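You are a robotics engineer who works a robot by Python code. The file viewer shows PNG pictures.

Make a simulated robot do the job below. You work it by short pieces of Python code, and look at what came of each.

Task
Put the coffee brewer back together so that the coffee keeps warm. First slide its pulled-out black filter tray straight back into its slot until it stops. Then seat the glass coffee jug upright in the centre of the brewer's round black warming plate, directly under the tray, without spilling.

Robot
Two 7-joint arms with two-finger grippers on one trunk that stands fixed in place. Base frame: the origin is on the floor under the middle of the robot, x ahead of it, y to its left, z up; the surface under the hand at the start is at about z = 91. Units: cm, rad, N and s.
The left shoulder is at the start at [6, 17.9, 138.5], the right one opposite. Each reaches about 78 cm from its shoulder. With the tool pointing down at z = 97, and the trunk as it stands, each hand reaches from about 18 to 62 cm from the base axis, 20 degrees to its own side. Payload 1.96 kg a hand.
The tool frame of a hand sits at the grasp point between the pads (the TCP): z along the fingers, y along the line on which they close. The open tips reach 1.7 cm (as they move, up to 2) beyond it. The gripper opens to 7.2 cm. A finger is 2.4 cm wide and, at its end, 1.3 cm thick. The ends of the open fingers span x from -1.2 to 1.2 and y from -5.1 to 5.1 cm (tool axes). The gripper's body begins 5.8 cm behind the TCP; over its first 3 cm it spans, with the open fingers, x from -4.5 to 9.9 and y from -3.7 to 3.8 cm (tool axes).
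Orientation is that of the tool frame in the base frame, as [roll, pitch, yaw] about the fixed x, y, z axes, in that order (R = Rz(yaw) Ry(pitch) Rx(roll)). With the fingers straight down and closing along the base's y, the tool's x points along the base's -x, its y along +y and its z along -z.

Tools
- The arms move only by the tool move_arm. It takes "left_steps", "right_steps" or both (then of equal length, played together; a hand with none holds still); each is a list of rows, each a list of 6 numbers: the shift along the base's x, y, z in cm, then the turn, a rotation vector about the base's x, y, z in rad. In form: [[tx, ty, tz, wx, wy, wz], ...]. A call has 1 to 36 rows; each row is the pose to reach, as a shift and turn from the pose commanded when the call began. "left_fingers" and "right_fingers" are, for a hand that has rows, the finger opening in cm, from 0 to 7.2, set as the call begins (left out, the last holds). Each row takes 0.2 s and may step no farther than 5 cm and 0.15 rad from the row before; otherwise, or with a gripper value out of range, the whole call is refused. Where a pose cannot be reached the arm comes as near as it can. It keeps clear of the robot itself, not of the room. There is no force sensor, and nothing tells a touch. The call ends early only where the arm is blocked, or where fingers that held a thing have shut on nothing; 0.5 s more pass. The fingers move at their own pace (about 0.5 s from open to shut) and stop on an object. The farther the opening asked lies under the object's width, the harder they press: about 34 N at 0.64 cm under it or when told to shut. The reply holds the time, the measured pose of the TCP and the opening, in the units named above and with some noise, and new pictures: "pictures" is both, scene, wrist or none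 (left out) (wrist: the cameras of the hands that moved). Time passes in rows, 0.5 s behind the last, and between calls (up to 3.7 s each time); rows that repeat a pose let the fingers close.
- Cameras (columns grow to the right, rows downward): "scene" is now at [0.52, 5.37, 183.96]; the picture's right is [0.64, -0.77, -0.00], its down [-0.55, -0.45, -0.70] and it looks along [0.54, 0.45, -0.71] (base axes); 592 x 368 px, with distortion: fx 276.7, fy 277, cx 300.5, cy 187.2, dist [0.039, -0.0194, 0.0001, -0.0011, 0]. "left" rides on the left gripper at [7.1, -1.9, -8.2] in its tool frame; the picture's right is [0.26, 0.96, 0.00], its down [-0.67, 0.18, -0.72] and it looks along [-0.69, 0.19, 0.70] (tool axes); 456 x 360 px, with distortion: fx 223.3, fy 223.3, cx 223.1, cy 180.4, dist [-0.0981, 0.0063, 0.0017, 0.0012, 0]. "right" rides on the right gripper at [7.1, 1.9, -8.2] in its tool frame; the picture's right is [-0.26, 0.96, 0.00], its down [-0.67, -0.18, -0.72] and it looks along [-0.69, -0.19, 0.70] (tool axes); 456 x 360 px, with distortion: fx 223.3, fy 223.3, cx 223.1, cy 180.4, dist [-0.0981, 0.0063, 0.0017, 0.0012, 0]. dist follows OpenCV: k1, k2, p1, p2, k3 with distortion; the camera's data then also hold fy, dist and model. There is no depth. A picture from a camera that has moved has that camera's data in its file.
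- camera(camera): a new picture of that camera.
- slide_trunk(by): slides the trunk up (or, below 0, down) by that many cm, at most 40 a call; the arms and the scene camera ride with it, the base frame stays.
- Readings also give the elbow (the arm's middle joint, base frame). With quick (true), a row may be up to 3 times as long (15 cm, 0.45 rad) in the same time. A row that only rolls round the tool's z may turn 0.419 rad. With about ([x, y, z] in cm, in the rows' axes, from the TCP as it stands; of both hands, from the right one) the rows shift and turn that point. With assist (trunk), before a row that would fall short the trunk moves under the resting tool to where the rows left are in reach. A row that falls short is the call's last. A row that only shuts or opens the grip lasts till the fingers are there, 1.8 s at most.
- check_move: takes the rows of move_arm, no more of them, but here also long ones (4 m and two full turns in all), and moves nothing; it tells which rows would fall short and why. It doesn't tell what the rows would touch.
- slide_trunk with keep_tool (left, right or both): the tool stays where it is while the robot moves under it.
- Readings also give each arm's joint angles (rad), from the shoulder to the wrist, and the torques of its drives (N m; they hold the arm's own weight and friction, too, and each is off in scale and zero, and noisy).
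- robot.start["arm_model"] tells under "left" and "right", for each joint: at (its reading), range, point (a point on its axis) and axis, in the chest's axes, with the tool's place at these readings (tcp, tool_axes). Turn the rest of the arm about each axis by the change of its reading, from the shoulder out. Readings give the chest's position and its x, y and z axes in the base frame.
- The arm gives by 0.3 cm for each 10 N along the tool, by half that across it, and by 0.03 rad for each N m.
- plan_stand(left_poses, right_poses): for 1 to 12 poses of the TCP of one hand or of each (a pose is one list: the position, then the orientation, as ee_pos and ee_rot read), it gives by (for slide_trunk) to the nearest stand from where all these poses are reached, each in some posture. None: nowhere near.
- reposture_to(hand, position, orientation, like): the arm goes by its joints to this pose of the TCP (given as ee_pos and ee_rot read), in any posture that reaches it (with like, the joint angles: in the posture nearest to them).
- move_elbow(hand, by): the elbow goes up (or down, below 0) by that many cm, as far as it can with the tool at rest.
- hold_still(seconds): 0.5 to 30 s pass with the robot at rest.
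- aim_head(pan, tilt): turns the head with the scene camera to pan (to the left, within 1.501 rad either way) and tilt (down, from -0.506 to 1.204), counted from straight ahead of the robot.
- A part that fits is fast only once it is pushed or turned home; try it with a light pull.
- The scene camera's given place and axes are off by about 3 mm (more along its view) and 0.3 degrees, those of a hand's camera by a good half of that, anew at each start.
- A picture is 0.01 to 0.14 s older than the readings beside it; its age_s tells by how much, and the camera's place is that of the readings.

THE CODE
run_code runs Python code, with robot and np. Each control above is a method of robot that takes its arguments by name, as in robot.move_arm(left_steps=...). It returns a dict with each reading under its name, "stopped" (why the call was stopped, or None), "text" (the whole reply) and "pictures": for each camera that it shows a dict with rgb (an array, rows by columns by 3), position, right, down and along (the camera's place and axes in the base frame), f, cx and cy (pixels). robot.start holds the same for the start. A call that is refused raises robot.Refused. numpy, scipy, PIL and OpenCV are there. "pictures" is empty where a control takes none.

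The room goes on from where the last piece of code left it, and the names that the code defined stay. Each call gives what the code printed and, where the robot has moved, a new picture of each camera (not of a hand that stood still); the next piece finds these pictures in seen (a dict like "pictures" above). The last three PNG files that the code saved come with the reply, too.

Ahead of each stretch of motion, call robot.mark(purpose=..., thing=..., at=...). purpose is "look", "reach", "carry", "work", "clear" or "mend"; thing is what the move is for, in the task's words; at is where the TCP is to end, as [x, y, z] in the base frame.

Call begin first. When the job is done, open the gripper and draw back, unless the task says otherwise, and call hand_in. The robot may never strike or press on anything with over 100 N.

Request:
begin()

```text
The code runs in /workdir/runs/start0.
time_s: 0.0
left_ee_pos: [33.2, 45.14, 156.19]
left_ee_rot: [3.139, 0.0, 3.14]
left_grip_width: 7.16
left_joint angles: [1.592, 0.335, 1.129, 1.14, 2.826, -1.838, 2.567]
left_joint torques: [-0.4, -8.54, 1.72, -6.1, 0.07, -0.02, -0.09]
left_elbow: [8.92, 28.21, 163.72]
right_ee_pos: [46.45, 0.94, 141.94]
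right_ee_rot: [-3.141, 0.001, -3.14]
right_grip_width: 7.2
right_joint angles: [0.374, 0.677, 1.269, 1.37, 2.499, -1.543, -2.304]
right_joint torques: [-0.5, -7.36, 5.16, -5.74, 0.04, 0.04, 0.09]
right_elbow: [23.8, -21.29, 159.03]
trunk travel left (down, up): [-93.0, 6.0]
chest position: [0.2, 0.16, 138.47]
chest axes: [[1.0, 0.0, -0.0015], [0.0, 1.0, -0.0011], [0.0015, 0.0011, 1.0]]
head pan, tilt: [0.693, 0.792]
at 0 s; pictures: scene, right, left
```

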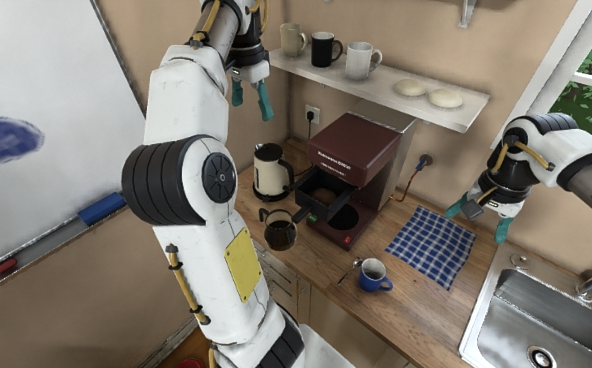

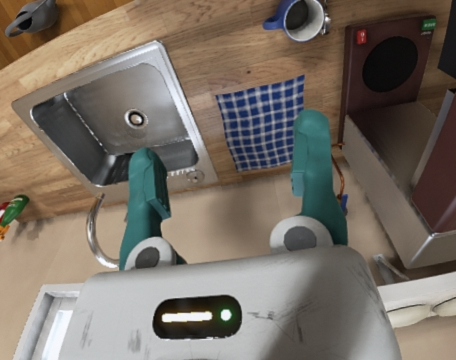

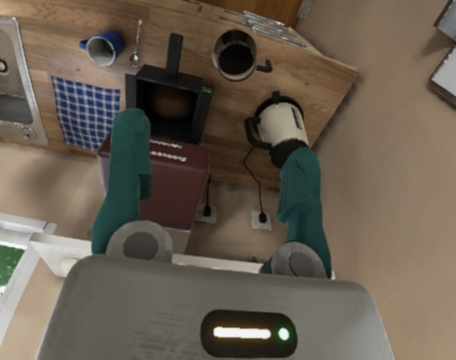

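```python
from PIL import Image
import cv2, json
print(robot.start.keys())
for k,v in robot.start['pictures'].items():
    print(k,{a:b for a,b in v.items() if a!='rgb'})
print(json.dumps(robot.start['arm_model'],default=str))
def up(p,name,box=None,s=3):
    im=Image.fromarray(p['rgb'])
    if box: im=im.crop(box)
    im=im.resize((im.width*s,im.height*s),Image.LANCZOS); im.save(name)
P0=robot.start['pictures']
up(P0['scene'],'a.png',(220,90,440,310),5)
up(P0['left'],'b.png',(70,0,330,230),5)
up(P0['right'],'c.png',(256,0,456,280),4)
```

```text
dict_keys(['stopped', 'text', 'time_s', 'left_ee_pos', 'left_ee_rot', 'left_grip_width', 'left_joint angles', 'left_joint torques', 'left_elbow', 'right_ee_pos', 'right_ee_rot', 'right_grip_width', 'right_joint angles', 'right_joint torques', 'right_elbow', 'trunk travel left (down, up)', 'chest position', 'chest axes', 'head pan, tilt', 'pictures', 'arm_model'])
scene {'position': array([  0.52,   5.37, 183.96]), 'right': array([ 6.381e-01, -7.699e-01, -1.000e-04]), 'down': array([-0.5488, -0.4547, -0.7014]), 'along': array([ 0.54  ,  0.4477, -0.7127]), 'f': 276.7, 'cx': 300.5, 'cy': 187.2, 'fy': 277.0, 'dist': array([ 0.039 , -0.0194,  0.0001, -0.0011,  0.    ]), 'model': 'radial', 'age_s': 0.022}
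right {'position': array([ 39.35,   2.72, 150.17]), 'right': array([ 2.619e-01,  9.651e-01, -6.000e-04]), 'down': array([ 0.6745, -0.1826,  0.7153]), 'along': array([ 0.6902, -0.1878, -0.6989]), 'f': 223.3, 'cx': 223.1, 'cy': 180.4, 'fy': 223.3, 'dist': array([-0.0981,  0.0063,  0.0017,  0.0012,  0.    ]), 'model': 'radial', 'age_s': 0.026}
left {'position': array([ 26.04,  43.37, 164.16]), 'right': array([-2.604e-01,  9.655e-01,  9.000e-04]), 'down': array([0.6746, 0.1814, 0.7156]), 'along': array([ 0.6908,  0.1869, -0.6985]), 'f': 223.3, 'cx': 223.1, 'cy': 180.4, 'fy': 223.3, 'dist': array([-0.0981,  0.0063,  0.0017,  0.0012,  0.    ]), 'model': 'radial', 'age_s': 0.018}
{"left": {"at": [1.59261, 0.33528, 1.1294, 1.1404, 2.82621, -1.83801, 2.56808], "range": [[-2.25147, 2.25147], [-0.31416, 2.70526], [-2.56563, 2.56563], [0.03491, 2.56563], [-2.86234, 2.86234], [-2.00713, 0.95993], [-3.00197, 3.00197]], "point": [[5.8, 17.72, -9.93], [5.79, 17.71, 0.07], [5.72, 20.36, 7.72], [8.65, 28.02, 25.09], [15.45, 33.66, 30.94], [32.7, 44.76, 36.65], [32.71, 44.79, 29.65]], "axis": [[-0.0015, -0.0011, 1.0], [-0.9998, -0.0218, -0.0015], [0.0086, -0.3279, -0.9447], [-0.4453, 0.8446, -0.2972], [-0.8101, -0.5214, -0.2681], [0.5416, -0.8406, -0.0016], [-0.0027, -0.0037, 1.0]], "slides": [false, false, false, false, false, false, false], "tcp": [32.75, 44.83, 17.85], "tool_axes": [[-1.0, 0.0012, -0.0027], [0.0012, 1.0, 0.0037], [0.0027, 0.0037, -1.0]]}, "right": {"at": [0.37402, 0.67684, 1.26851, 1.37026, 2.50001, -1.54235, -2.30453], "range": [[-2.25147, 2.25147], [-0.31416, 2.70526], [-2.56563, 2.56563], [0.03491, 2.56563], [-2.86234, 2.86234], [-2.00713, 0.95993], [-3.00197, 3.00197]], "point": [[5.8, -17.99, -9.97], [5.79, -18.0, 0.03], [10.5, -19.86, 6.35], [23.45, -21.42, 20.45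], [31.74, -15.32, 22.96], [46.0, 0.48, 22.42], [46.01, 0.49, 15.42]], "axis": [[0.0015, 0.0011, -1.0], [0.3653, 0.9309, 0.0016], [0.5819, -0.2296, 0.7802], [-0.5849, 0.5483, 0.5977], [0.6696, 0.7422, -0.0256], [0.7425, -0.6698, 0.0007], [0.0024, 0.0016, -1.0]], "slides": [false, false, false, false, false, false, false], "tcp": [46.04, 0.51, 3.62], "tool_axes": [[-1.0, 0.0003, -0.0024], [0.0003, 1.0, 0.0016], [0.0024, 0.0016, -1.0]]}}
at 0 s; pictures: a.png, b.png, c.png
```

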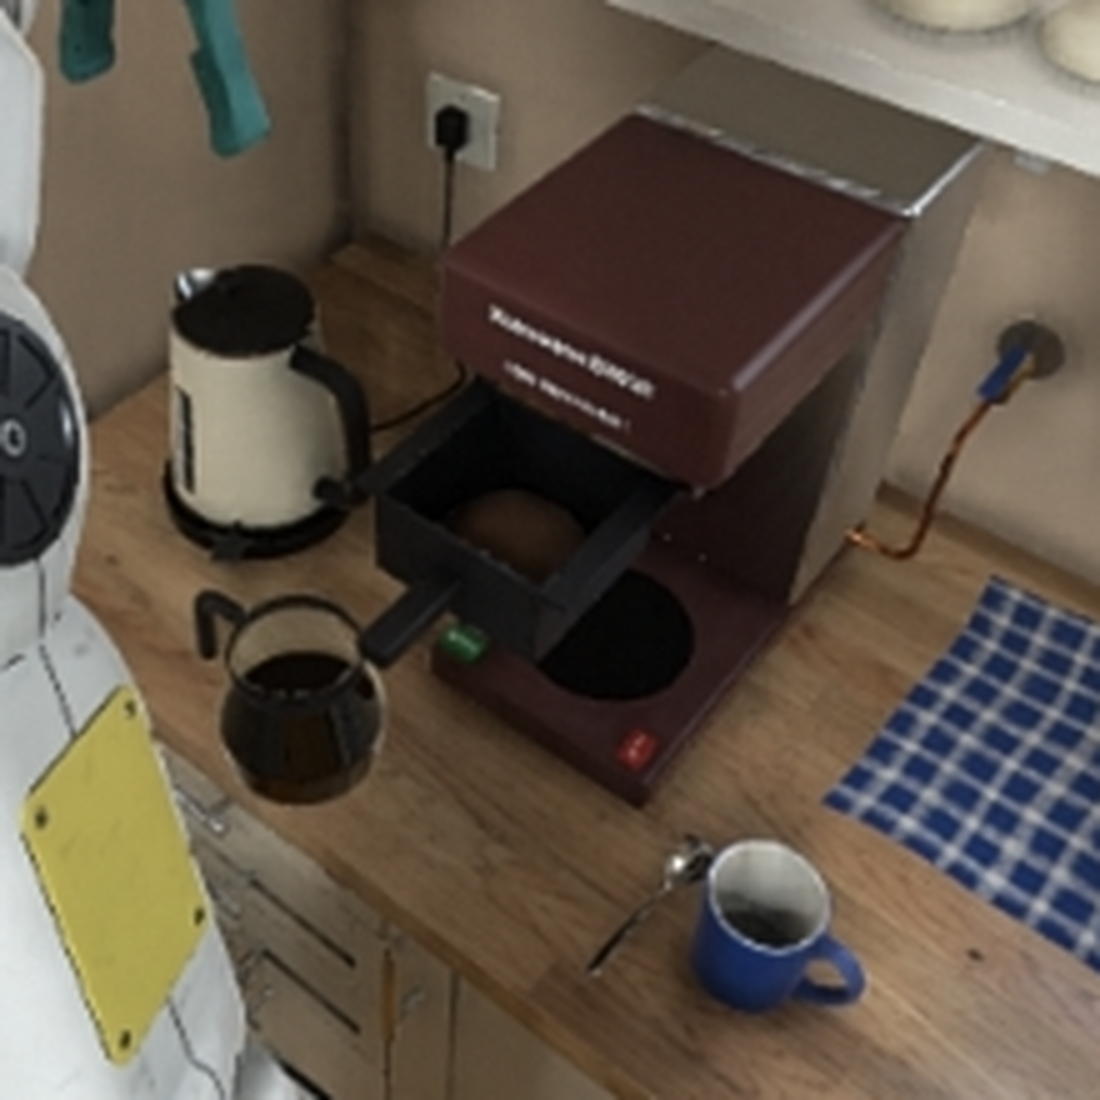

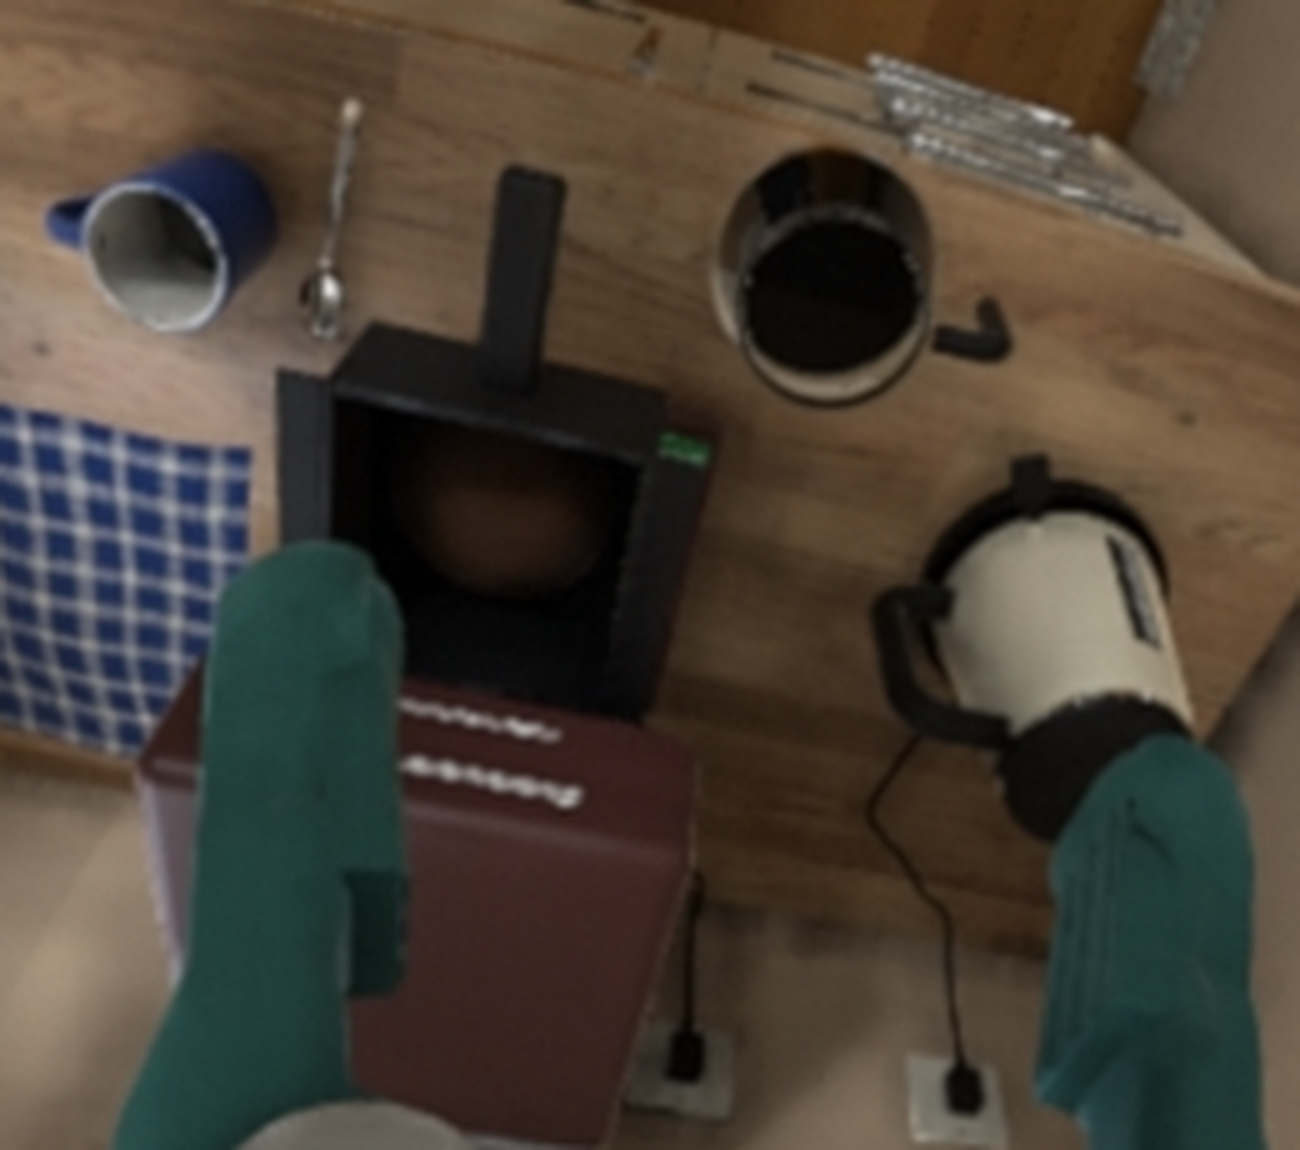

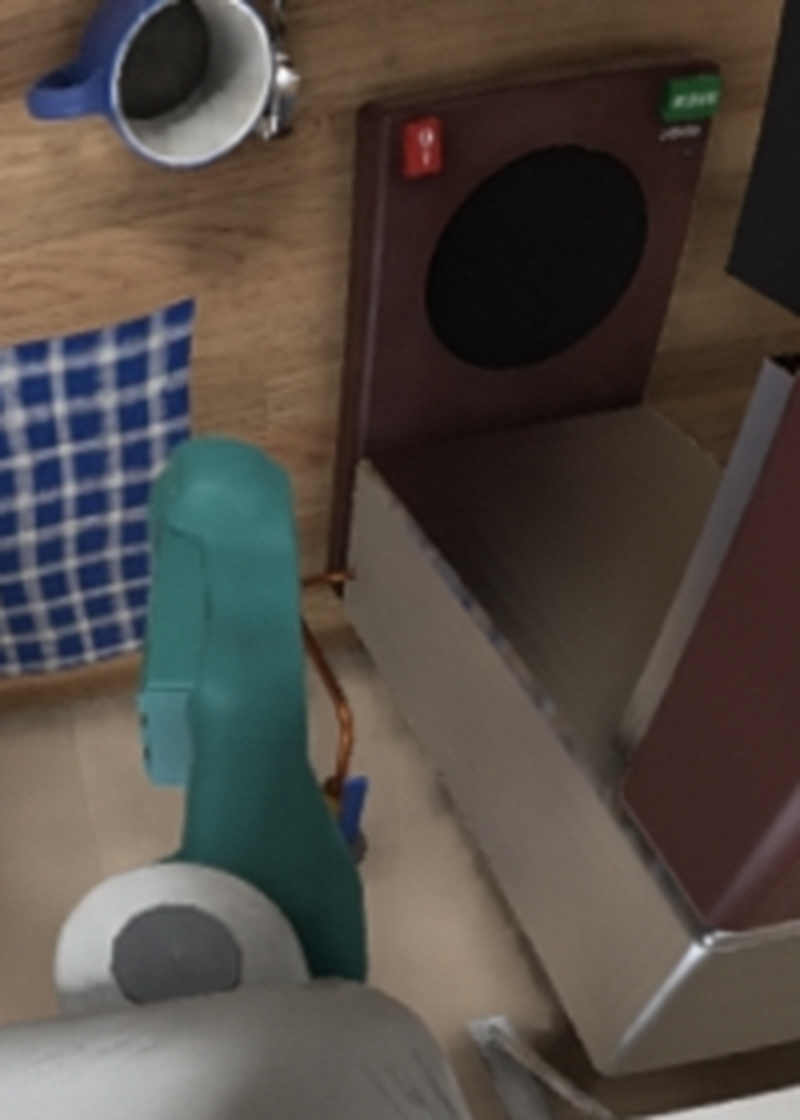

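```python
from scipy.spatial.transform import Rotation as Rot
from scipy.optimize import least_squares
np.set_printoptions(precision=2,suppress=True)
def Kd(p): return np.array([[p['f'],0,p['cx']],[0,p.get('fy',p['f']),p['cy']],[0,0,1.]]),np.array(p['dist'],float)
def Rm(p): return np.array([p['right'],p['down'],p['along']],float)
def ray(p,uv):
    K,d=Kd(p)
    n=cv2.undistortPointsIter(np.array([[uv]],float),K,d,None,None,(3,100,1e-9))[0,0]
    v=Rm(p).T@np.array([n[0],n[1],1]); return np.array(p['position'],float),v/np.linalg.norm(v)
def proj(p,X):
    K,d=Kd(p); X=np.atleast_2d(np.array(X,float))
    c=(X-p['position'])@Rm(p).T
    return cv2.projectPoints(c.reshape(-1,1,3),np.zeros(3),np.zeros(3),K,d)[0].reshape(-1,2)
def onz(p,uv,z):
    o,v=ray(p,uv); return o+v*(z-o[2])/v[2]
def tri(*obs):
    A=np.zeros((3,3));b=np.zeros(3)
    for p,uv in obs:
        o,v=ray(p,uv);M=np.eye(3)-np.outer(v,v);A+=M;b+=M@o
    X=np.linalg.solve(A,b)
    return X,[round(float(np.linalg.norm(proj(p,X)[0]-uv)),2) for p,uv in obs]
def cv(box,s): return lambda u,v:(box[0]+(u+.5)/s-.5,box[1]+(v+.5)/s-.5)
S=lambda u,v:(P0['scene'],cv((220,90),5)(u,v))
L=lambda u,v:(P0['left'],cv((70,0),5)(u,v))
Rr=lambda u,v:(P0['right'],cv((256,0),4)(u,v))
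for n,o in dict(
 green=[S(463,640),L(685,449),Rr(692,97)],
 red=[S(637,748),Rr(423,147)],
 handle_end_top=[S(372,645),L(532,180)],
 handle_root_top=[S(443,580),L(510,385)],
 tray_front_topR=[S(538,595),L(332,385)],
 tray_front_topL=[S(380,497),L(647,465)],
 flangeR=[S(562,609),L(278,370)],
 tray_botL=[S(378,567),L(665,393)],
 tray_botR=[S(533,662),L(372,322)],
 topFR=[S(735,392),L(150,765)],
 topFL=[S(443,262),L(690,855)],
 spoon_end=[S(594,970),L(351,103)],
 cloth=[S(826,800),L(250,448),Rr(192,298)],
 jugrim=[S(294,650),L(833,305)],
 jughandle_knee=[S(205,600),L(1000,345)],
 jughandle_end=[S(208,655),L(988,302)],
 jughandle_root=[S(240,617),L(938,338)],
 mugrim=[S(768,893),L(155,256)],
 baseFR=[S(645,785),Rr(370,108)],
 towerbotR=[S(792,600),Rr(363,460)],
 towertopR=[S(910,213),Rr(708,940)],
 kettle_sw=[S(228,550),L(1030,468)],
).items():
    print(n,*tri(*o))
```

```text
green [56.36 45.93 95.73] [1.66, 2.36, 1.15]
red [56.72 29.38 96.59] [0.44, 0.75]
handle_end_top [ 36.44  37.83 122.04] [0.93, 1.61]
handle_root_top [ 43.63  38.05 121.29] [0.24, 0.37]
tray_front_topR [ 44.29  31.95 123.75] [0.41, 0.66]
tray_front_topL [ 44.36  43.68 124.03] [0.11, 0.2]
flangeR [ 43.98  30.13 124.19] [0.47, 0.75]
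tray_botL [ 44.06  43.8  117.75] [0.41, 0.66]
tray_botR [ 44.07  31.77 117.84] [0.74, 1.13]
topFR [ 55.96  27.93 133.12] [1.12, 1.66]
topFL [ 55.67  48.18 132.66] [0.78, 1.23]
spoon_end [42.07 23.35 92.09] [1.36, 1.72]
cloth [64.55 17.34 91.88] [1.33, 1.34, 0.25]
jugrim [ 42.71  51.08 104.51] [0.88, 1.32]
jughandle_knee [ 42.64  60.33 103.17] [0.89, 1.35]
jughandle_end [42.31 60.6  96.53] [0.81, 1.18]
jughandle_root [ 43.16  57.08 103.19] [0.77, 1.15]
mugrim [ 49.55  15.77 101.15] [1.13, 1.39]
baseFR [54.52 26.98 95.95] [1.62, 2.69]
towerbotR [75.88 27.16 97.58] [0.73, 1.1]
towertopR [ 77.17  27.95 133.67] [0.98, 1.7]
kettle_sw [50.72 66.69 97.35] [0.89, 1.27]
at 0 s; pictures: none, as the robot has not moved
```

```python
def avg(cam,n=8):
    ps=[robot.camera(camera=cam)['pictures'][cam] for _ in range(n)]
    p=dict(ps[0]); p['rgb']=np.mean([q['rgb'].astype(float) for q in ps],0).round().astype(np.uint8)
    for k in ['position','right','down','along']: p[k]=np.mean([q[k] for q in ps],0)
    return p
r=robot.camera(camera='scene'); print(r['text'])
A={c:avg(c,6) for c in ['scene','left','right']}
def upg(p,name,box=None,s=3,g=0.6,pts=None):
    a=(255*(p['rgb']/255.)**g).astype(np.uint8)
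    im=Image.fromarray(a)
    if box is None: box=(0,0,im.width,im.height)
    im=im.crop(box)
    im=np.array(im.resize((im.width*s,im.height*s),Image.BICUBIC))
    if pts is not None:
        for u,v in proj(p,pts):
            cv2.circle(im,(int(round((u-box[0]+.5)*s-.5)),int(round((v-box[1]+.5)*s-.5))),2,(255,0,0),-1)
    Image.fromarray(im).save(name)
upg(A['scene'],'a.png',(250,190,330,260),14)
upg(A['left'],'b.png',(200,20,285,90),14)
upg(A['scene'],'c.png',(280,150,390,260),10,0.5)
print(robot.camera(camera='scene')['text'])
```

```text
taken
taken
at 0 s; pictures: a.png, b.png, c.png
```

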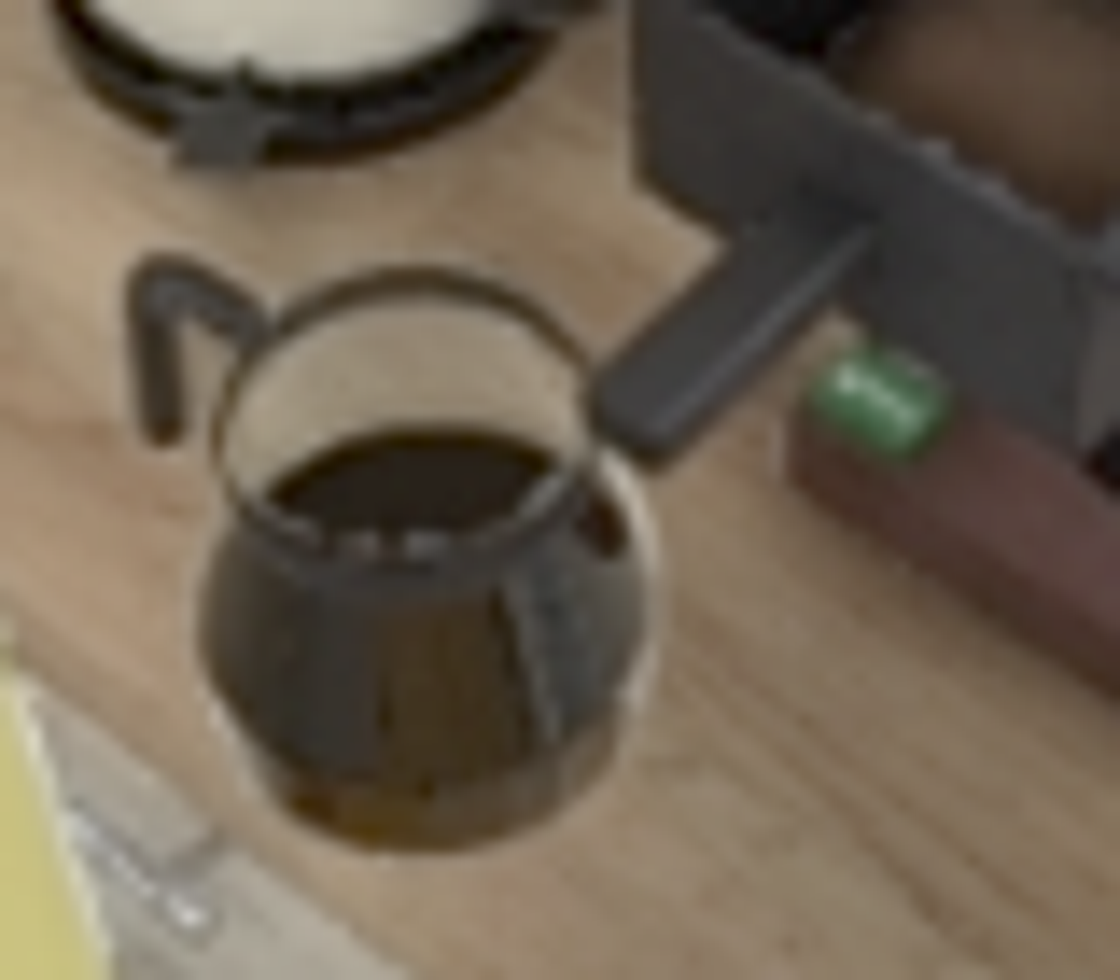

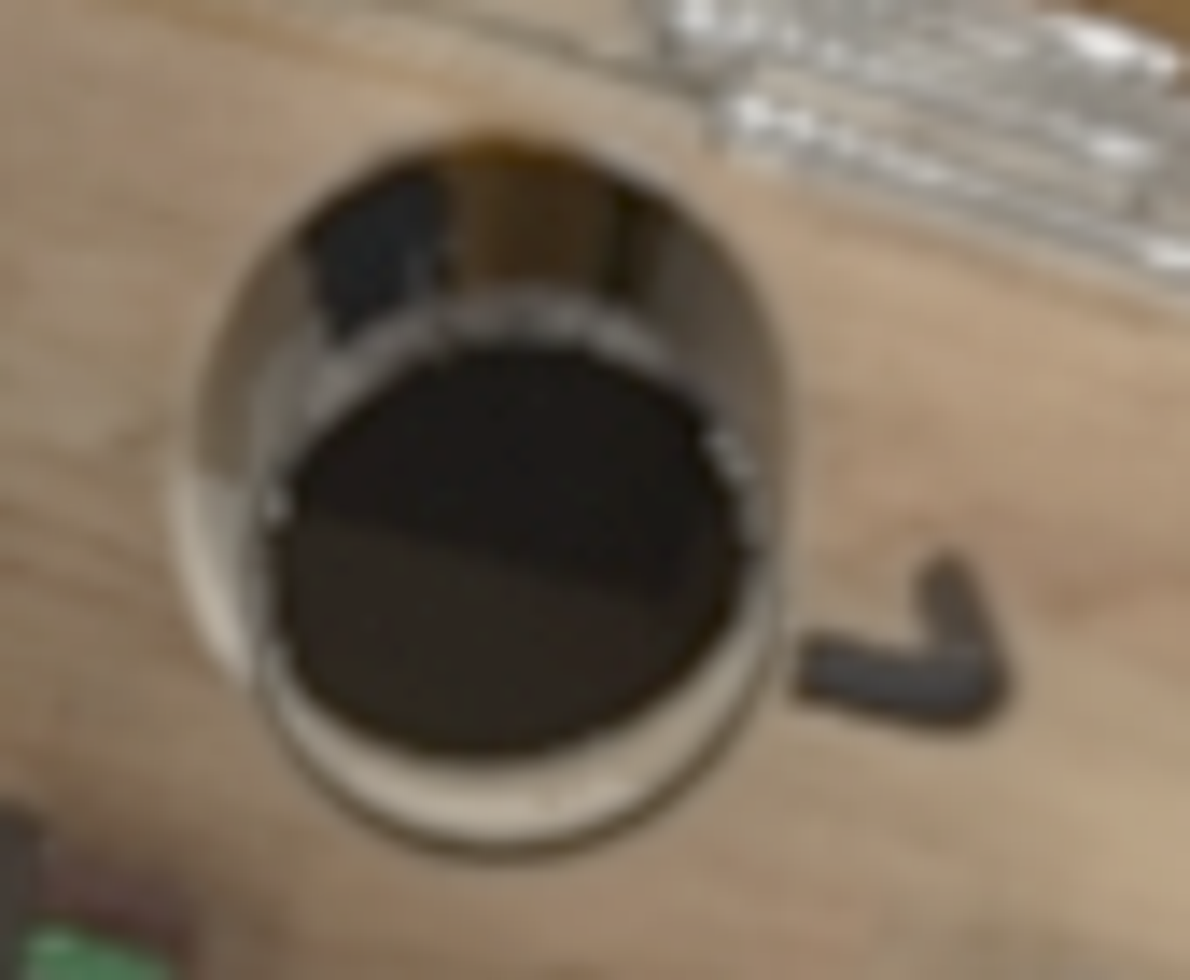

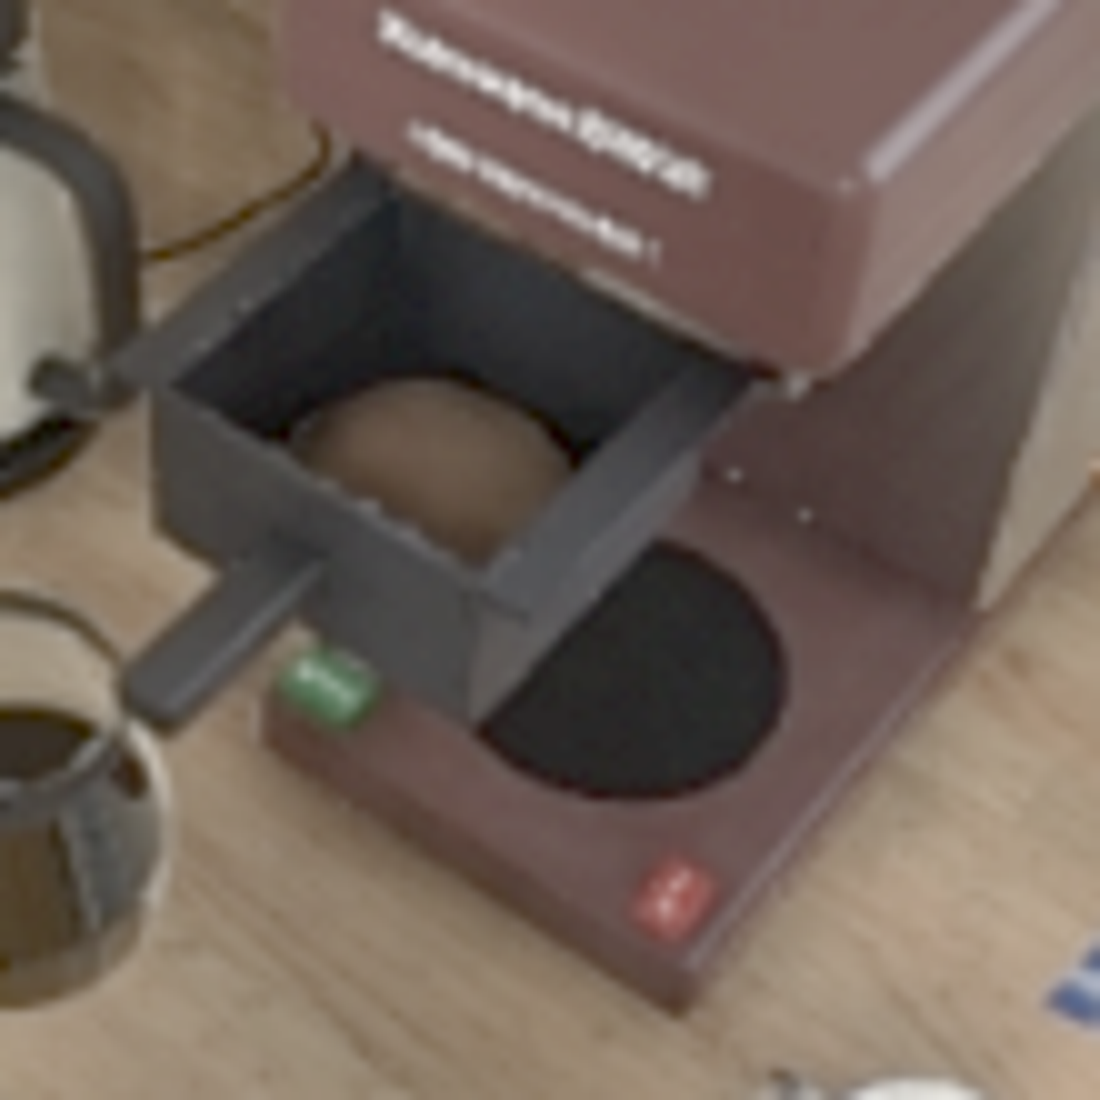

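```python
def fitcircle(obs,x0):
    def res(x):
        return [np.linalg.norm(onz(p,uv,x[2])[:2]-x[:2])-x[3] for p,uv in obs]
    s=least_squares(res,x0); return s.x,np.std(s.fun)
cs=cv((280,150),10); cr=cv((256,0),4)
obs=[(A['scene'],cs(*q)) for q in [(478,730),(520,770),(580,796),(640,802),(710,786),(765,745),(788,680),(770,615),(725,567),(670,542)]]
obs+=[(A['right'],cr(*q)) for q in [(426,295),(440,345),(500,369),(575,340),(630,275),(648,215),(630,165),(570,145),(500,170),(445,230)]]
print('plate',fitcircle(obs,[64,38,96,6]))
cs=cv((250,190),14); cl=cv((200,20),14)
obs=[(A['scene'],cs(*q)) for q in [(218,430),(265,340),(340,292),(420,280),(510,308),(580,378),(585,490),(500,560),(400,580),(300,555),(240,500)]]
obs+=[(A['left'],cl(*q)) for q in [(258,640),(300,755),(390,828),(500,852),(620,825),(725,735),(772,610),(745,450),(650,345),(530,315),(400,345),(290,450)]]
print('rim',fitcircle(obs,[43,51,104,5]))
for q in [(358,72),(335,112),(316,143),(300,47),(200,17),(150,5)]: print('L',q,onz(A['left'],q,91.5))
for q in [(238,174),(290,139),(300,277),(340,308),(260,245)]: print('S',q,onz(A['scene'],q,91.5))
print('kettle handle',tri(S(360,420),L(900,700)),tri(S(330,490),L(935,600)))
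upg(A['left'],'a.png',(110,20,230,170),8,0.5)
upg(A['scene'],'b.png',None,2,0.8)
upg(A['right'],'c.png',(330,0,456,130),8,0.5)
```

```text
plate (array([64.74, 37.14, 96.61,  6.79]), np.float64(0.18989735779251757))
rim (array([ 43.17,  51.33, 103.72,   4.83]), np.float64(0.1704805526987129))
L (358, 72) [37.71 91.93 91.5 ]
L (335, 112) [52.81 92.84 91.5 ]
L (316, 143) [67.2  93.43 91.5 ]
L (300, 47) [36.85 70.07 91.5 ]
L (200, 17) [37.19 39.79 91.5 ]
L (150, 5) [37.35 25.94 91.5 ]
S (238, 174) [58.   92.85 91.5 ]
S (290, 139) [96.18 92.36 91.5 ]
S (300, 277) [36.13 35.12 91.5 ]
S (340, 308) [36.26 18.24 91.5 ]
S (260, 245) [36.35 55.49 91.5 ]
kettle handle (array([ 63.44,  62.21, 106.04]), [0.28, 0.36]) (array([60.67, 64.06, 98.34]), [0.91, 1.23])
at 0 s; pictures: a.png, b.png, c.png
```

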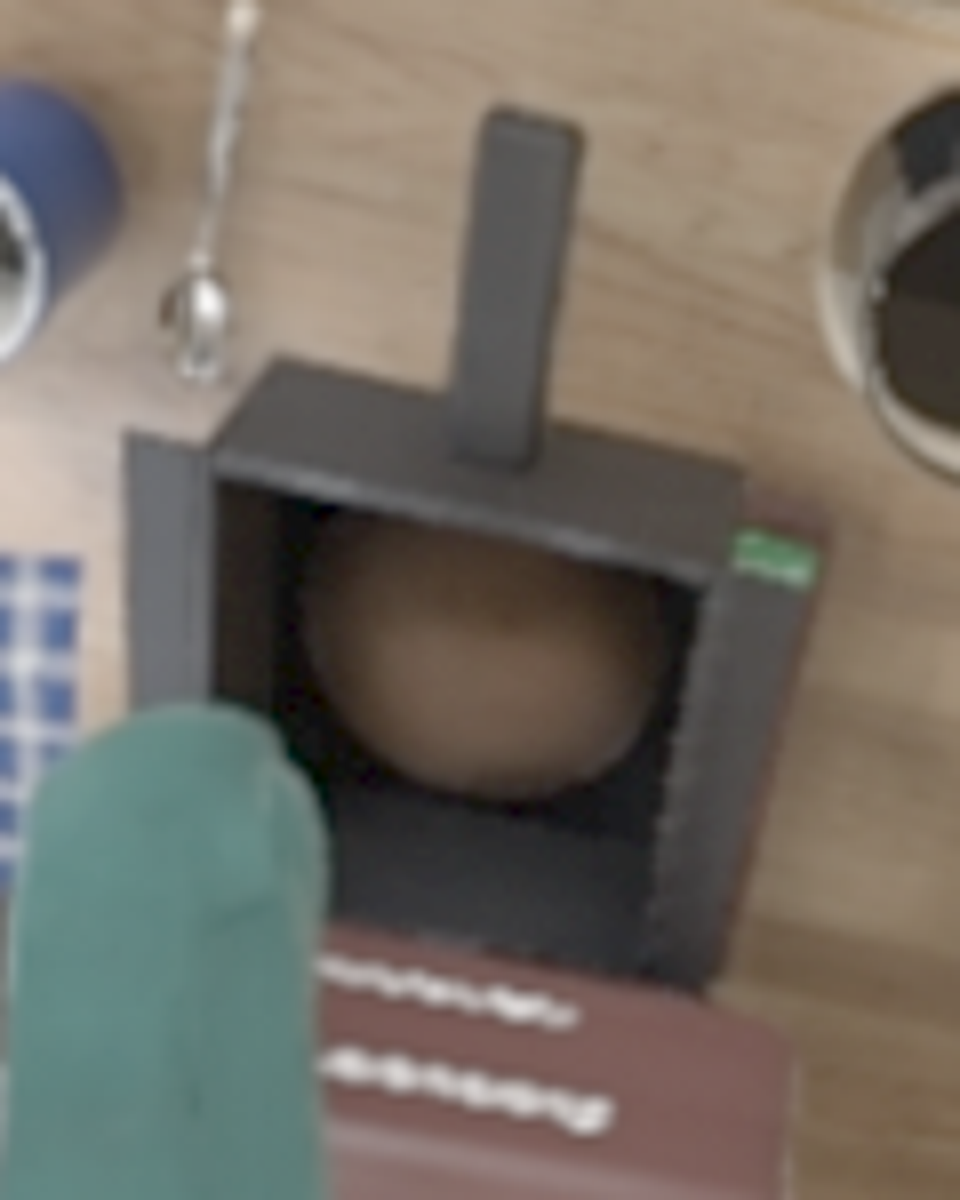

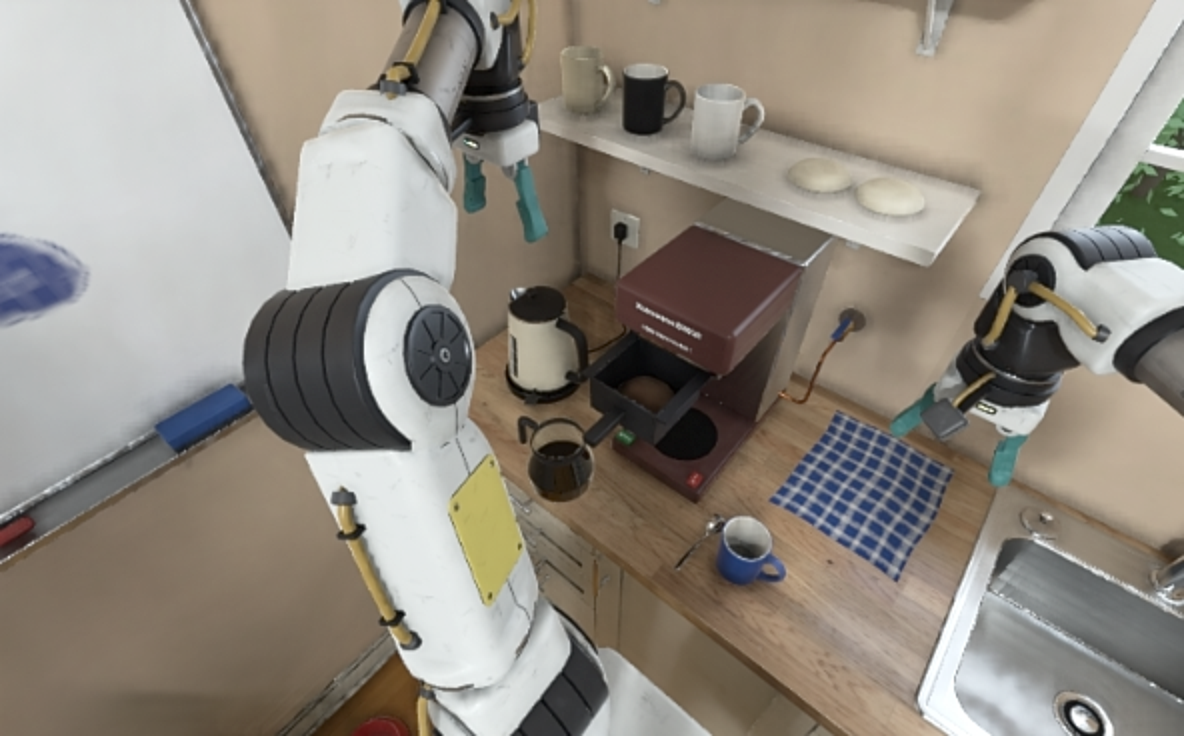

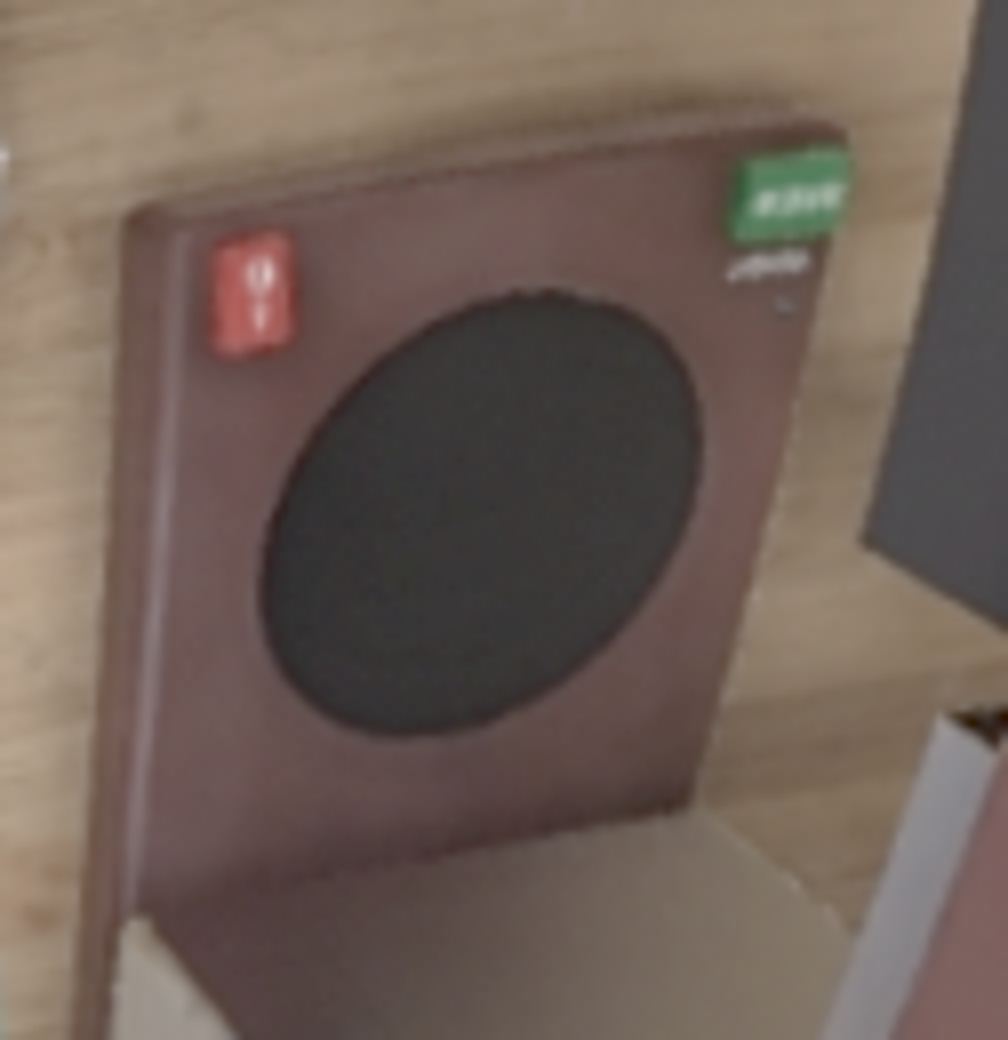

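```python
AM=robot.start['arm_model']['left']
q0=np.array(AM['at']); rng=np.array(AM['range']); PT=np.array(AM['point']); AX=np.array(AM['axis'])
chest=np.array(robot.start['chest position']); CA=np.array(robot.start['chest axes']).T
def fk(q,dz=0):
    R=np.eye(3);t=np.zeros(3);pts=[]
    for i in range(7):
        pts.append(R@PT[i]+t)
        Ri=Rot.from_rotvec(AX[i]/np.linalg.norm(AX[i])*(q[i]-q0[i])).as_matrix()
        t=t+R@(PT[i]-Ri@PT[i]);R=R@Ri
    f=lambda x:CA@x+chest+[0,0,dz]
    return f(R@np.array(AM['tcp'])+t),CA@R@np.array(AM['tool_axes']).T,np.array([f(p) for p in pts])
def ori(yaw,pitch,roll=0):
    # fingers point at heading yaw, pitched down; camera on top for roll 0
    y,p=np.radians([yaw,pitch])
    z=np.array([np.cos(y)*np.cos(p),np.sin(y)*np.cos(p),-np.sin(p)])
    x=np.array([np.cos(y)*np.sin(p),np.sin(y)*np.sin(p),np.cos(p)])
    return np.c_[x,np.cross(z,x),z]@Rot.from_euler('z',roll,degrees=True).as_matrix()
def ik(pos,R,qs,dz=0,w=0.05):
    mid=rng.mean(1);half=(rng[:,1]-rng[:,0])/2
    def res(q):
        p,Rq,_=fk(q,dz)
        return np.r_[p-pos,30*Rot.from_matrix(Rq@R.T).as_rotvec(),w*((q-mid)/half)**3]
    s=least_squares(res,np.clip(qs,rng[:,0]+.01,rng[:,1]-.01),bounds=(rng[:,0],rng[:,1]),max_nfev=150)
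    return s.x,np.linalg.norm(s.fun[:6])
def eul(R): return Rot.from_matrix(R).as_euler('xyz')
def allik(pos,R,dz=0,n=10):
    out=[];g=np.random.default_rng(0)
    for i in range(n):
        q,e=ik(np.array(pos,float),R,q0 if i==0 else g.uniform(rng[:,0],rng[:,1]),dz,0.3)
        if e<0.1 and not any(np.abs(q-o).max()<0.3 for o in out): out.append(q)
    return out
print(fk(q0)[:2])
for name,pos,R in [('tray25',[38.5,37.8,121],ori(0,25)),('tray25 camdown',[38.5,37.8,121],ori(0,25,180)),('tray55 camdown',[38.5,37.8,121],ori(0,55,180)),
   ('jug20',[42.7,60,101],ori(-90,20)),('jug45',[42.7,60,101],ori(-90,45)),('jug tang',[42.7,60,100],ori(0,25)),
   ('plate0',[55,37.7,106],ori(0,25)),('plate45',[57.6,44.2,106],ori(-45,25))]:
  for dz in [0,-15]:
    print(name,dz)
    for q in allik(pos,R,dz,6): print('   ',q,'elbow',fk(q,dz)[2][3],'wrist',fk(q,dz)[2][5])
```

```text
(array([ 32.98,  45.01, 156.22]), array([[-1.,  0.,  0.],
       [ 0.,  1.,  0.],
       [-0.,  0., -1.]]))
tray25 0
    [ 1.75  0.8   0.79  2.43  2.14  0.62 -0.25] elbow [  4.59  39.07 155.52] wrist [ 21.47  37.8  128.96]
    [ 2.11  1.24  1.1   2.43 -0.52 -0.27  2.09] elbow [ -4.8   41.74 145.88] wrist [ 21.47  37.8  128.94]
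    [ 2.25  1.54  1.19  2.43 -2.67  0.26 -2.24] elbow [ -8.52  40.89 138.06] wrist [ 21.48  37.82 128.96]
    [-0.18  1.06 -1.01  2.43 -0.64 -1.64 -2.45] elbow [ 30.57  16.27 150.06] wrist [ 21.47  37.81 128.95]
tray25 -15
    [-0.19 -0.09 -1.09  2.48  1.76  0.75  0.75] elbow [  5.82  21.02 150.54] wrist [ 21.47  37.79 128.96]
    [ 2.25  1.79  1.83  2.48 -1.77  0.79 -2.86] elbow [ -8.13  40.61 118.61] wrist [ 21.49  37.81 128.96]
    [ 0.78 -0.04 -0.13  2.48 -1.36 -0.82 -2.37] elbow [  7.34  19.83 150.62] wrist [ 21.47  37.82 128.96]
tray25 camdown 0
    [2.   1.06 1.01 2.43 2.3  0.39 2.54] elbow [ -1.55  41.28 150.17] wrist [ 21.47  37.8  128.94]
    [-0.64  2.13 -1.27  2.43  0.2  -1.88  1.7 ] elbow [ 25.81   7.13 123.28] wrist [ 21.47  37.81 128.94]
    [ 0.75  0.57 -0.16  2.43 -0.95 -1.12  0.18] elbow [ 18.46  30.16 159.34] wrist [ 21.46  37.82 128.93]
tray25 camdown -15
    [-0.14 -0.08 -1.04  2.48  1.76  0.76 -2.39] elbow [  6.02  20.87 150.56] wrist [ 21.46  37.8  128.94]
    [ 0.22  2.65 -2.46  2.48  0.61 -2.01  2.7 ] elbow [ 20.24  23.31 100.98] wrist [ 21.47  37.8  128.92]
    [ 0.74 -0.04 -0.17  2.48 -1.36 -0.82  0.77] elbow [  7.31  19.87 150.62] wrist [ 21.46  37.82 128.94]
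tray55 camdown 0
    [ 1.68  0.59  0.99  2.33  2.62 -0.04  2.77] elbow [  7.01  34.63 159.92] wrist [ 27.72  37.8  136.4 ]
    [ 1.64  0.55  0.94  2.33  0.42  0.04 -1.29] elbow [  7.72  33.92 160.42] wrist [ 27.71  37.8  136.39]
    [-0.22  0.61 -1.01  2.33 -1.36 -0.83  0.99] elbow [ 23.11  17.07 159.65] wrist [ 27.72  37.82 136.4 ]
tray55 camdown -15
    [ 0.35 -0.08 -0.38  2.23  0.66  0.62 -1.21] elbow [  6.49  19.42 150.67] wrist [ 27.71  37.8  136.39]
    [-0.77  0.75 -1.82  2.23 -1.72 -1.23  1.49] elbow [ 21.13   7.91 143.81] wrist [ 27.72  37.81 136.4 ]
    [ 2.24  0.8   1.82  2.23 -0.79  0.67 -0.03] elbow [ -2.92  34.63 143.01] wrist [ 27.71  37.81 136.39]
jug20 0
jug20 -15
jug45 0
jug45 -15
jug tang 0
    [1.58 1.89 0.9  0.89 0.46 0.6  0.93] elbow [  8.48  42.87 128.05] wrist [ 25.66  59.98 107.95]
    [ 0.77  1.8  -0.7   0.89 -0.75 -1.27 -2.34] elbow [ 22.77  37.38 129.67] wrist [ 25.67  60.01 107.96]
    [ 0.61  2.02 -1.16  0.89 -0.27 -1.38 -2.13] elbow [ 23.71  34.01 125.64] wrist [ 25.67  60.01 107.96]
jug tang -15
    [1.67 1.35 0.78 1.41 0.84 0.51 0.89] elbow [  5.75  44.84 127.09] wrist [ 25.66  59.99 107.95]
    [ 0.58  1.37 -0.81  1.4  -0.87 -1.43 -2.26] elbow [ 27.11  34.72 126.69] wrist [ 25.67  60.01 107.96]
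plate0 0
    [ 1.52  1.9   1.09  1.64 -0.32 -0.27  1.61] elbow [ 10.34  42.69 128.24] wrist [ 37.96  37.69 113.95]
    [ 1.65  2.18  1.27  1.64 -2.76  0.27 -2.55] elbow [  7.66  39.68 122.33] wrist [ 37.97  37.71 113.96]
    [-0.45  1.98 -1.14  1.64  0.11 -1.24 -1.83] elbow [ 29.13  10.17 126.45] wrist [ 37.97  37.7  113.96]
plate0 -15
    [ 1.08  0.88  0.59  1.94  2.44  0.54 -0.1 ] elbow [ 18.35  36.84 138.59] wrist [ 37.97  37.69 113.96]
    [ 1.63  1.68  1.35  1.94 -2.59  0.42 -2.21] elbow [  7.8   44.75 119.69] wrist [ 37.97  37.71 113.96]
    [-0.48  1.55 -1.27  1.94 -0.31 -1.36 -1.79] elbow [ 31.45   8.28 123.13] wrist [ 37.97  37.7  113.96]
plate45 0
plate45 -15
    [ 0.65  1.3  -0.26  0.85 -1.7  -1.43 -2.11] elbow [ 26.8   34.92 127.58] wrist [ 45.56  56.25 113.96]
at 0 s; pictures: none, as the robot has not moved
```

```python
cmd={'p':np.array(robot.start['left_ee_pos'],float),'R':Rot.from_euler('xyz',robot.start['left_ee_rot']).as_matrix()}
def rows_of(poses):
    return [[float(v) for v in np.r_[np.array(p)-cmd['p'],Rot.from_matrix(R@cmd['R'].T).as_rotvec()]] for p,R in poses]
def steps(poses):
    ps=[(cmd['p'],cmd['R'])]+list(poses)
    return max(np.linalg.norm(b[0]-a[0]) for a,b in zip(ps,ps[1:])),max(Rot.from_matrix(b[1]@a[1].T).magnitude() for a,b in zip(ps,ps[1:]))
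def ease(n,a=0.25):
    t=(np.arange(n)+.5)/n; v=np.minimum(1,np.minimum(t,1-t)/a); return np.cumsum(v)/v.sum()
def bez(ctrl,s):
    c=np.array(ctrl,float)
    while len(c)>1: c=c[:-1]*(1-s)+c[1:]*s
    return c[0]
def path(ctrl,n,a=0.25):
    return [(w[:3],ori(*w[3:])) for w in (bez(ctrl,s) for s in ease(n,a))]
def go(poses,fingers=None,**k):
    if fingers is not None: k['left_fingers']=fingers
    r=robot.move_arm(left_steps=rows_of(poses),**k)
    cmd['p'],cmd['R']=np.array(poses[-1][0],float),poses[-1][1]
    print(r['text']); print('stopped:',r['stopped'],'cmd',cmd['p'],'err',np.array(r['left_ee_pos'])-cmd['p'],'rot err deg',np.degrees(Rot.from_matrix(Rot.from_euler('xyz',r['left_ee_rot']).as_matrix()@cmd['R'].T).as_rotvec()))
    return r
p1=path([[*cmd['p'],0,90,180],[36,44,142,0,57,270],[34,37.8,124.5,0,28,360]],30,0.18)
print(steps(p1))
print(robot.check_move(left_steps=rows_of(p1))['text'])
ext=[(np.array([38.8,37.8,121]),ori(0,28)),(np.array([53.5,37.8,121]),ori(0,28))]
r=robot.check_move(left_steps=rows_of(p1+ext)); print(r)
q=q0.copy()
for p,R in p1[::3]+ext:
    q,e=ik(p,R,q); print(p,q,round(e,2),fk(q)[2][3])
print(robot.plan_stand(left_poses=[[*p,*eul(R)] for p,R in [([34,60,101],ori(0,10)),([42.7,60,100],ori(0,10)),([64.5,46.7,105],ori(0,10))]]))
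```

```text
(np.float64(1.468098761919971), 0.13562518591226255)
left hand would fall short: row 24, 25, 26, 27, 28, 29, 30 (row 24: the arm would meet the robot's body; short by 0.6 cm and 0.052 rad; the last pose is in reach with the trunk moved by 5.0 cm; with assist the robot looks for a place from which the rows are in reach)
{'stopped': None, 'text': "left hand would fall short: row 24, 25, 26, 27, 28, 29, 30, 31, 32 (row 24: the arm would meet the robot's body; short by 0.6 cm and 0.052 rad; another posture of the arm reaches the last pose; with assist the robot looks for a place from which the rows are in reach)", 'left hand would fall short': "row 24, 25, 26, 27, 28, 29, 30, 31, 32 (row 24: the arm would meet the robot's body; short by 0.6 cm and 0.052 rad; another posture of the arm reaches the last pose; with assist the robot looks for a place from which the rows are in reach)", 'pictures': {}}
[ 33.22  45.13 156.08] [ 1.65  0.42  1.3   1.13  2.73 -1.86  2.63] 0.0 [  8.37  29.86 162.83]
[ 33.52  44.98 154.47] [ 1.82  0.52  1.57  1.26  2.63 -1.78  2.55] 0.0 [  5.99  31.66 161.97]
[ 34.03  44.59 151.12] [ 1.95  0.81  1.91  1.49  2.39 -1.67  2.4 ] 0.0 [  2.15  36.49 157.99]
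[ 34.44  44.02 147.47] [ 1.97  1.1   2.07  1.71  2.16 -1.6   2.19] 0.0 [ -0.28  40.46 152.33]
[ 34.7   43.3  143.72] [ 1.98  1.36  2.14  1.92  1.95 -1.54  1.92] 0.0 [ -1.71  42.91 145.88]
[ 34.82  42.43 139.88] [ 2.    1.63  2.16  2.11  1.75 -1.51  1.59] 0.0 [ -2.55  43.71 138.76]
[ 34.8   41.41 135.94] [ 2.03  1.92  2.12  2.28  1.53 -1.48  1.2 ] 0.0 [ -2.98  42.47 131.09]
[ 34.64  40.24 131.9 ] [ 2.15  2.19  1.99  2.43  1.34 -1.43  0.74] 0.0 [ -3.78  38.74 124.03]
[ 34.33  38.92 127.76] [ 2.25  2.71  1.88  2.52  1.06 -1.57  0.09] 0.34 [  0.76  29.56 114.5 ]
[ 34.06  37.99 125.03] [ 2.25  2.71  1.83  2.48  1.05 -1.51 -0.18] 3.66 [  0.89  29.47 114.43]
[ 38.8  37.8 121. ] [ 2.25  2.71  1.63  2.35  0.9  -1.3  -0.26] 3.44 [  1.38  29.05 114.13]
[ 53.5  37.8 121. ] [ 1.68  1.7   1.38  1.99  0.7  -0.48  0.77] 0.0 [  6.51  44.75 134.31]
{'stopped': None, 'text': 'by: -30.0', 'by': -30.0, 'pictures': {}}
at 0 s; pictures: scene
```

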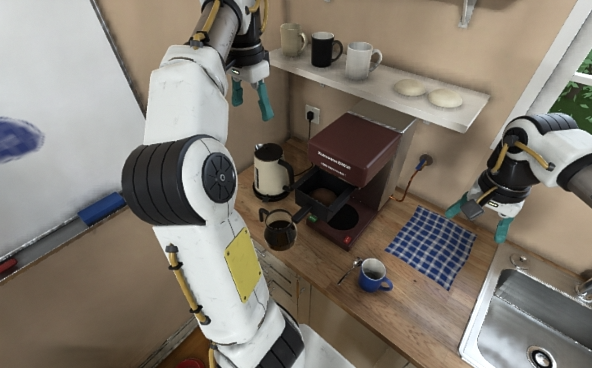

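```python
for pitch,yaw in [(28,0),(35,0),(40,0)]:
  for roll in [360,0]:
    pp=path([[*cmd['p'],0,90,180],[39,44,142,yaw/2,(90+pitch)/2,(180+roll)/2],[37,37.8,126,yaw,pitch,roll]],30,0.18)
    ext=[(np.array([38.5,37.8,121]),ori(yaw,pitch)),(np.array([53,37.8,121]),ori(yaw,pitch))]
    print(pitch,yaw,roll,robot.check_move(left_steps=rows_of(pp+ext))['text'])
for pitch in [40,50,60]:
    pp=path([[*cmd['p'],0,90,180],[37,37.8,126,0,pitch,180]],20,0.18)
    ext=[(np.array([38.5,37.8,121]),ori(0,pitch,180)),(np.array([53,37.8,121]),ori(0,pitch,180))]
    print('camdown',pitch,robot.check_move(left_steps=rows_of(pp+ext))['text'])
for pitch in [5,10,15,20,30]:
    print(pitch,[robot.plan_stand(left_poses=[[*p,*eul(ori(0,pitch))]])['by'] for p in [[36,60,101],[42.7,60,100],[64.5,46.7,105]]])
```

```text
28 0 360 left hand would fall short: row 26, 27, 28, 29, 30, 31, 32 (row 26: the arm would meet the robot's body; short by 0.6 cm and 0.07 rad; another posture of the arm reaches the last pose; with assist the robot looks for a place from which the rows are in reach)
28 0 0 left hand would fall short: row 7, 8, 9, 10, 11, 12, 13, 14, 15, 16, 17, 18, 19, 20, 21, 22, 23, 24, 25, 26, 27, 28, 29, 30, 31 (row 7: joint 5, 7 at its end (1 is at the shoulder); short by 1.5 cm and 0.157 rad; another posture of the arm reaches the last pose; with assist the robot looks for a place from which the rows are in reach)
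35 0 360 left hand would fall short: row 28, 29, 30, 31 (row 28: the arm would meet the robot's body; short by 0.4 cm and 0.035 rad; another posture of the arm reaches the last pose; with assist the robot looks for a place from which the rows are in reach)
35 0 0 left hand would fall short: row 7, 8, 9, 10, 11, 12, 13, 14, 15, 16, 17, 18, 19, 20, 21, 22, 23, 24, 25, 26, 27, 28, 29, 30 (row 7: joint 5, 7 at its end (1 is at the shoulder); short by 1.4 cm and 0.157 rad; another posture of the arm reaches the last pose; with assist the robot looks for a place from which the rows are in reach)
40 0 360 every row is in reach
40 0 0 left hand would fall short: row 7, 8, 9, 10, 11, 12, 13, 14, 15, 16, 17, 18, 19, 20, 21, 22, 23, 24, 25, 26, 27, 28, 29, 30 (row 7: joint 5, 7 at its end (1 is at the shoulder); short by 1.4 cm and 0.157 rad; another posture of the arm reaches the last pose; with assist the robot looks for a place from which the rows are in reach)
camdown 40 left hand would fall short: row 11, 12, 13, 14, 15, 16, 17, 18, 19, 20, 21 (row 11: joint 1, 7 at its end (1 is at the shoulder); short by 1.0 cm and 0.035 rad; another posture of the arm reaches the last pose; with assist the robot looks for a place from which the rows are in reach)
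camdown 50 left hand would fall short: row 14 (row 14: joint 1, 7 at its end (1 is at the shoulder); short by 0.9 cm and 0.017 rad; another posture of the arm reaches the last pose; with assist the robot looks for a place from which the rows are in reach)
camdown 60 every row is in reach
5 [-20.0, -30.0, -30.0]
10 [-20.0, -30.0, -30.0]
15 [-20.0, -30.0, -30.0]
20 [-20.0, -30.0, -20.0]
30 [-20.0, -30.0, -20.0]
at 0 s; pictures: scene
```

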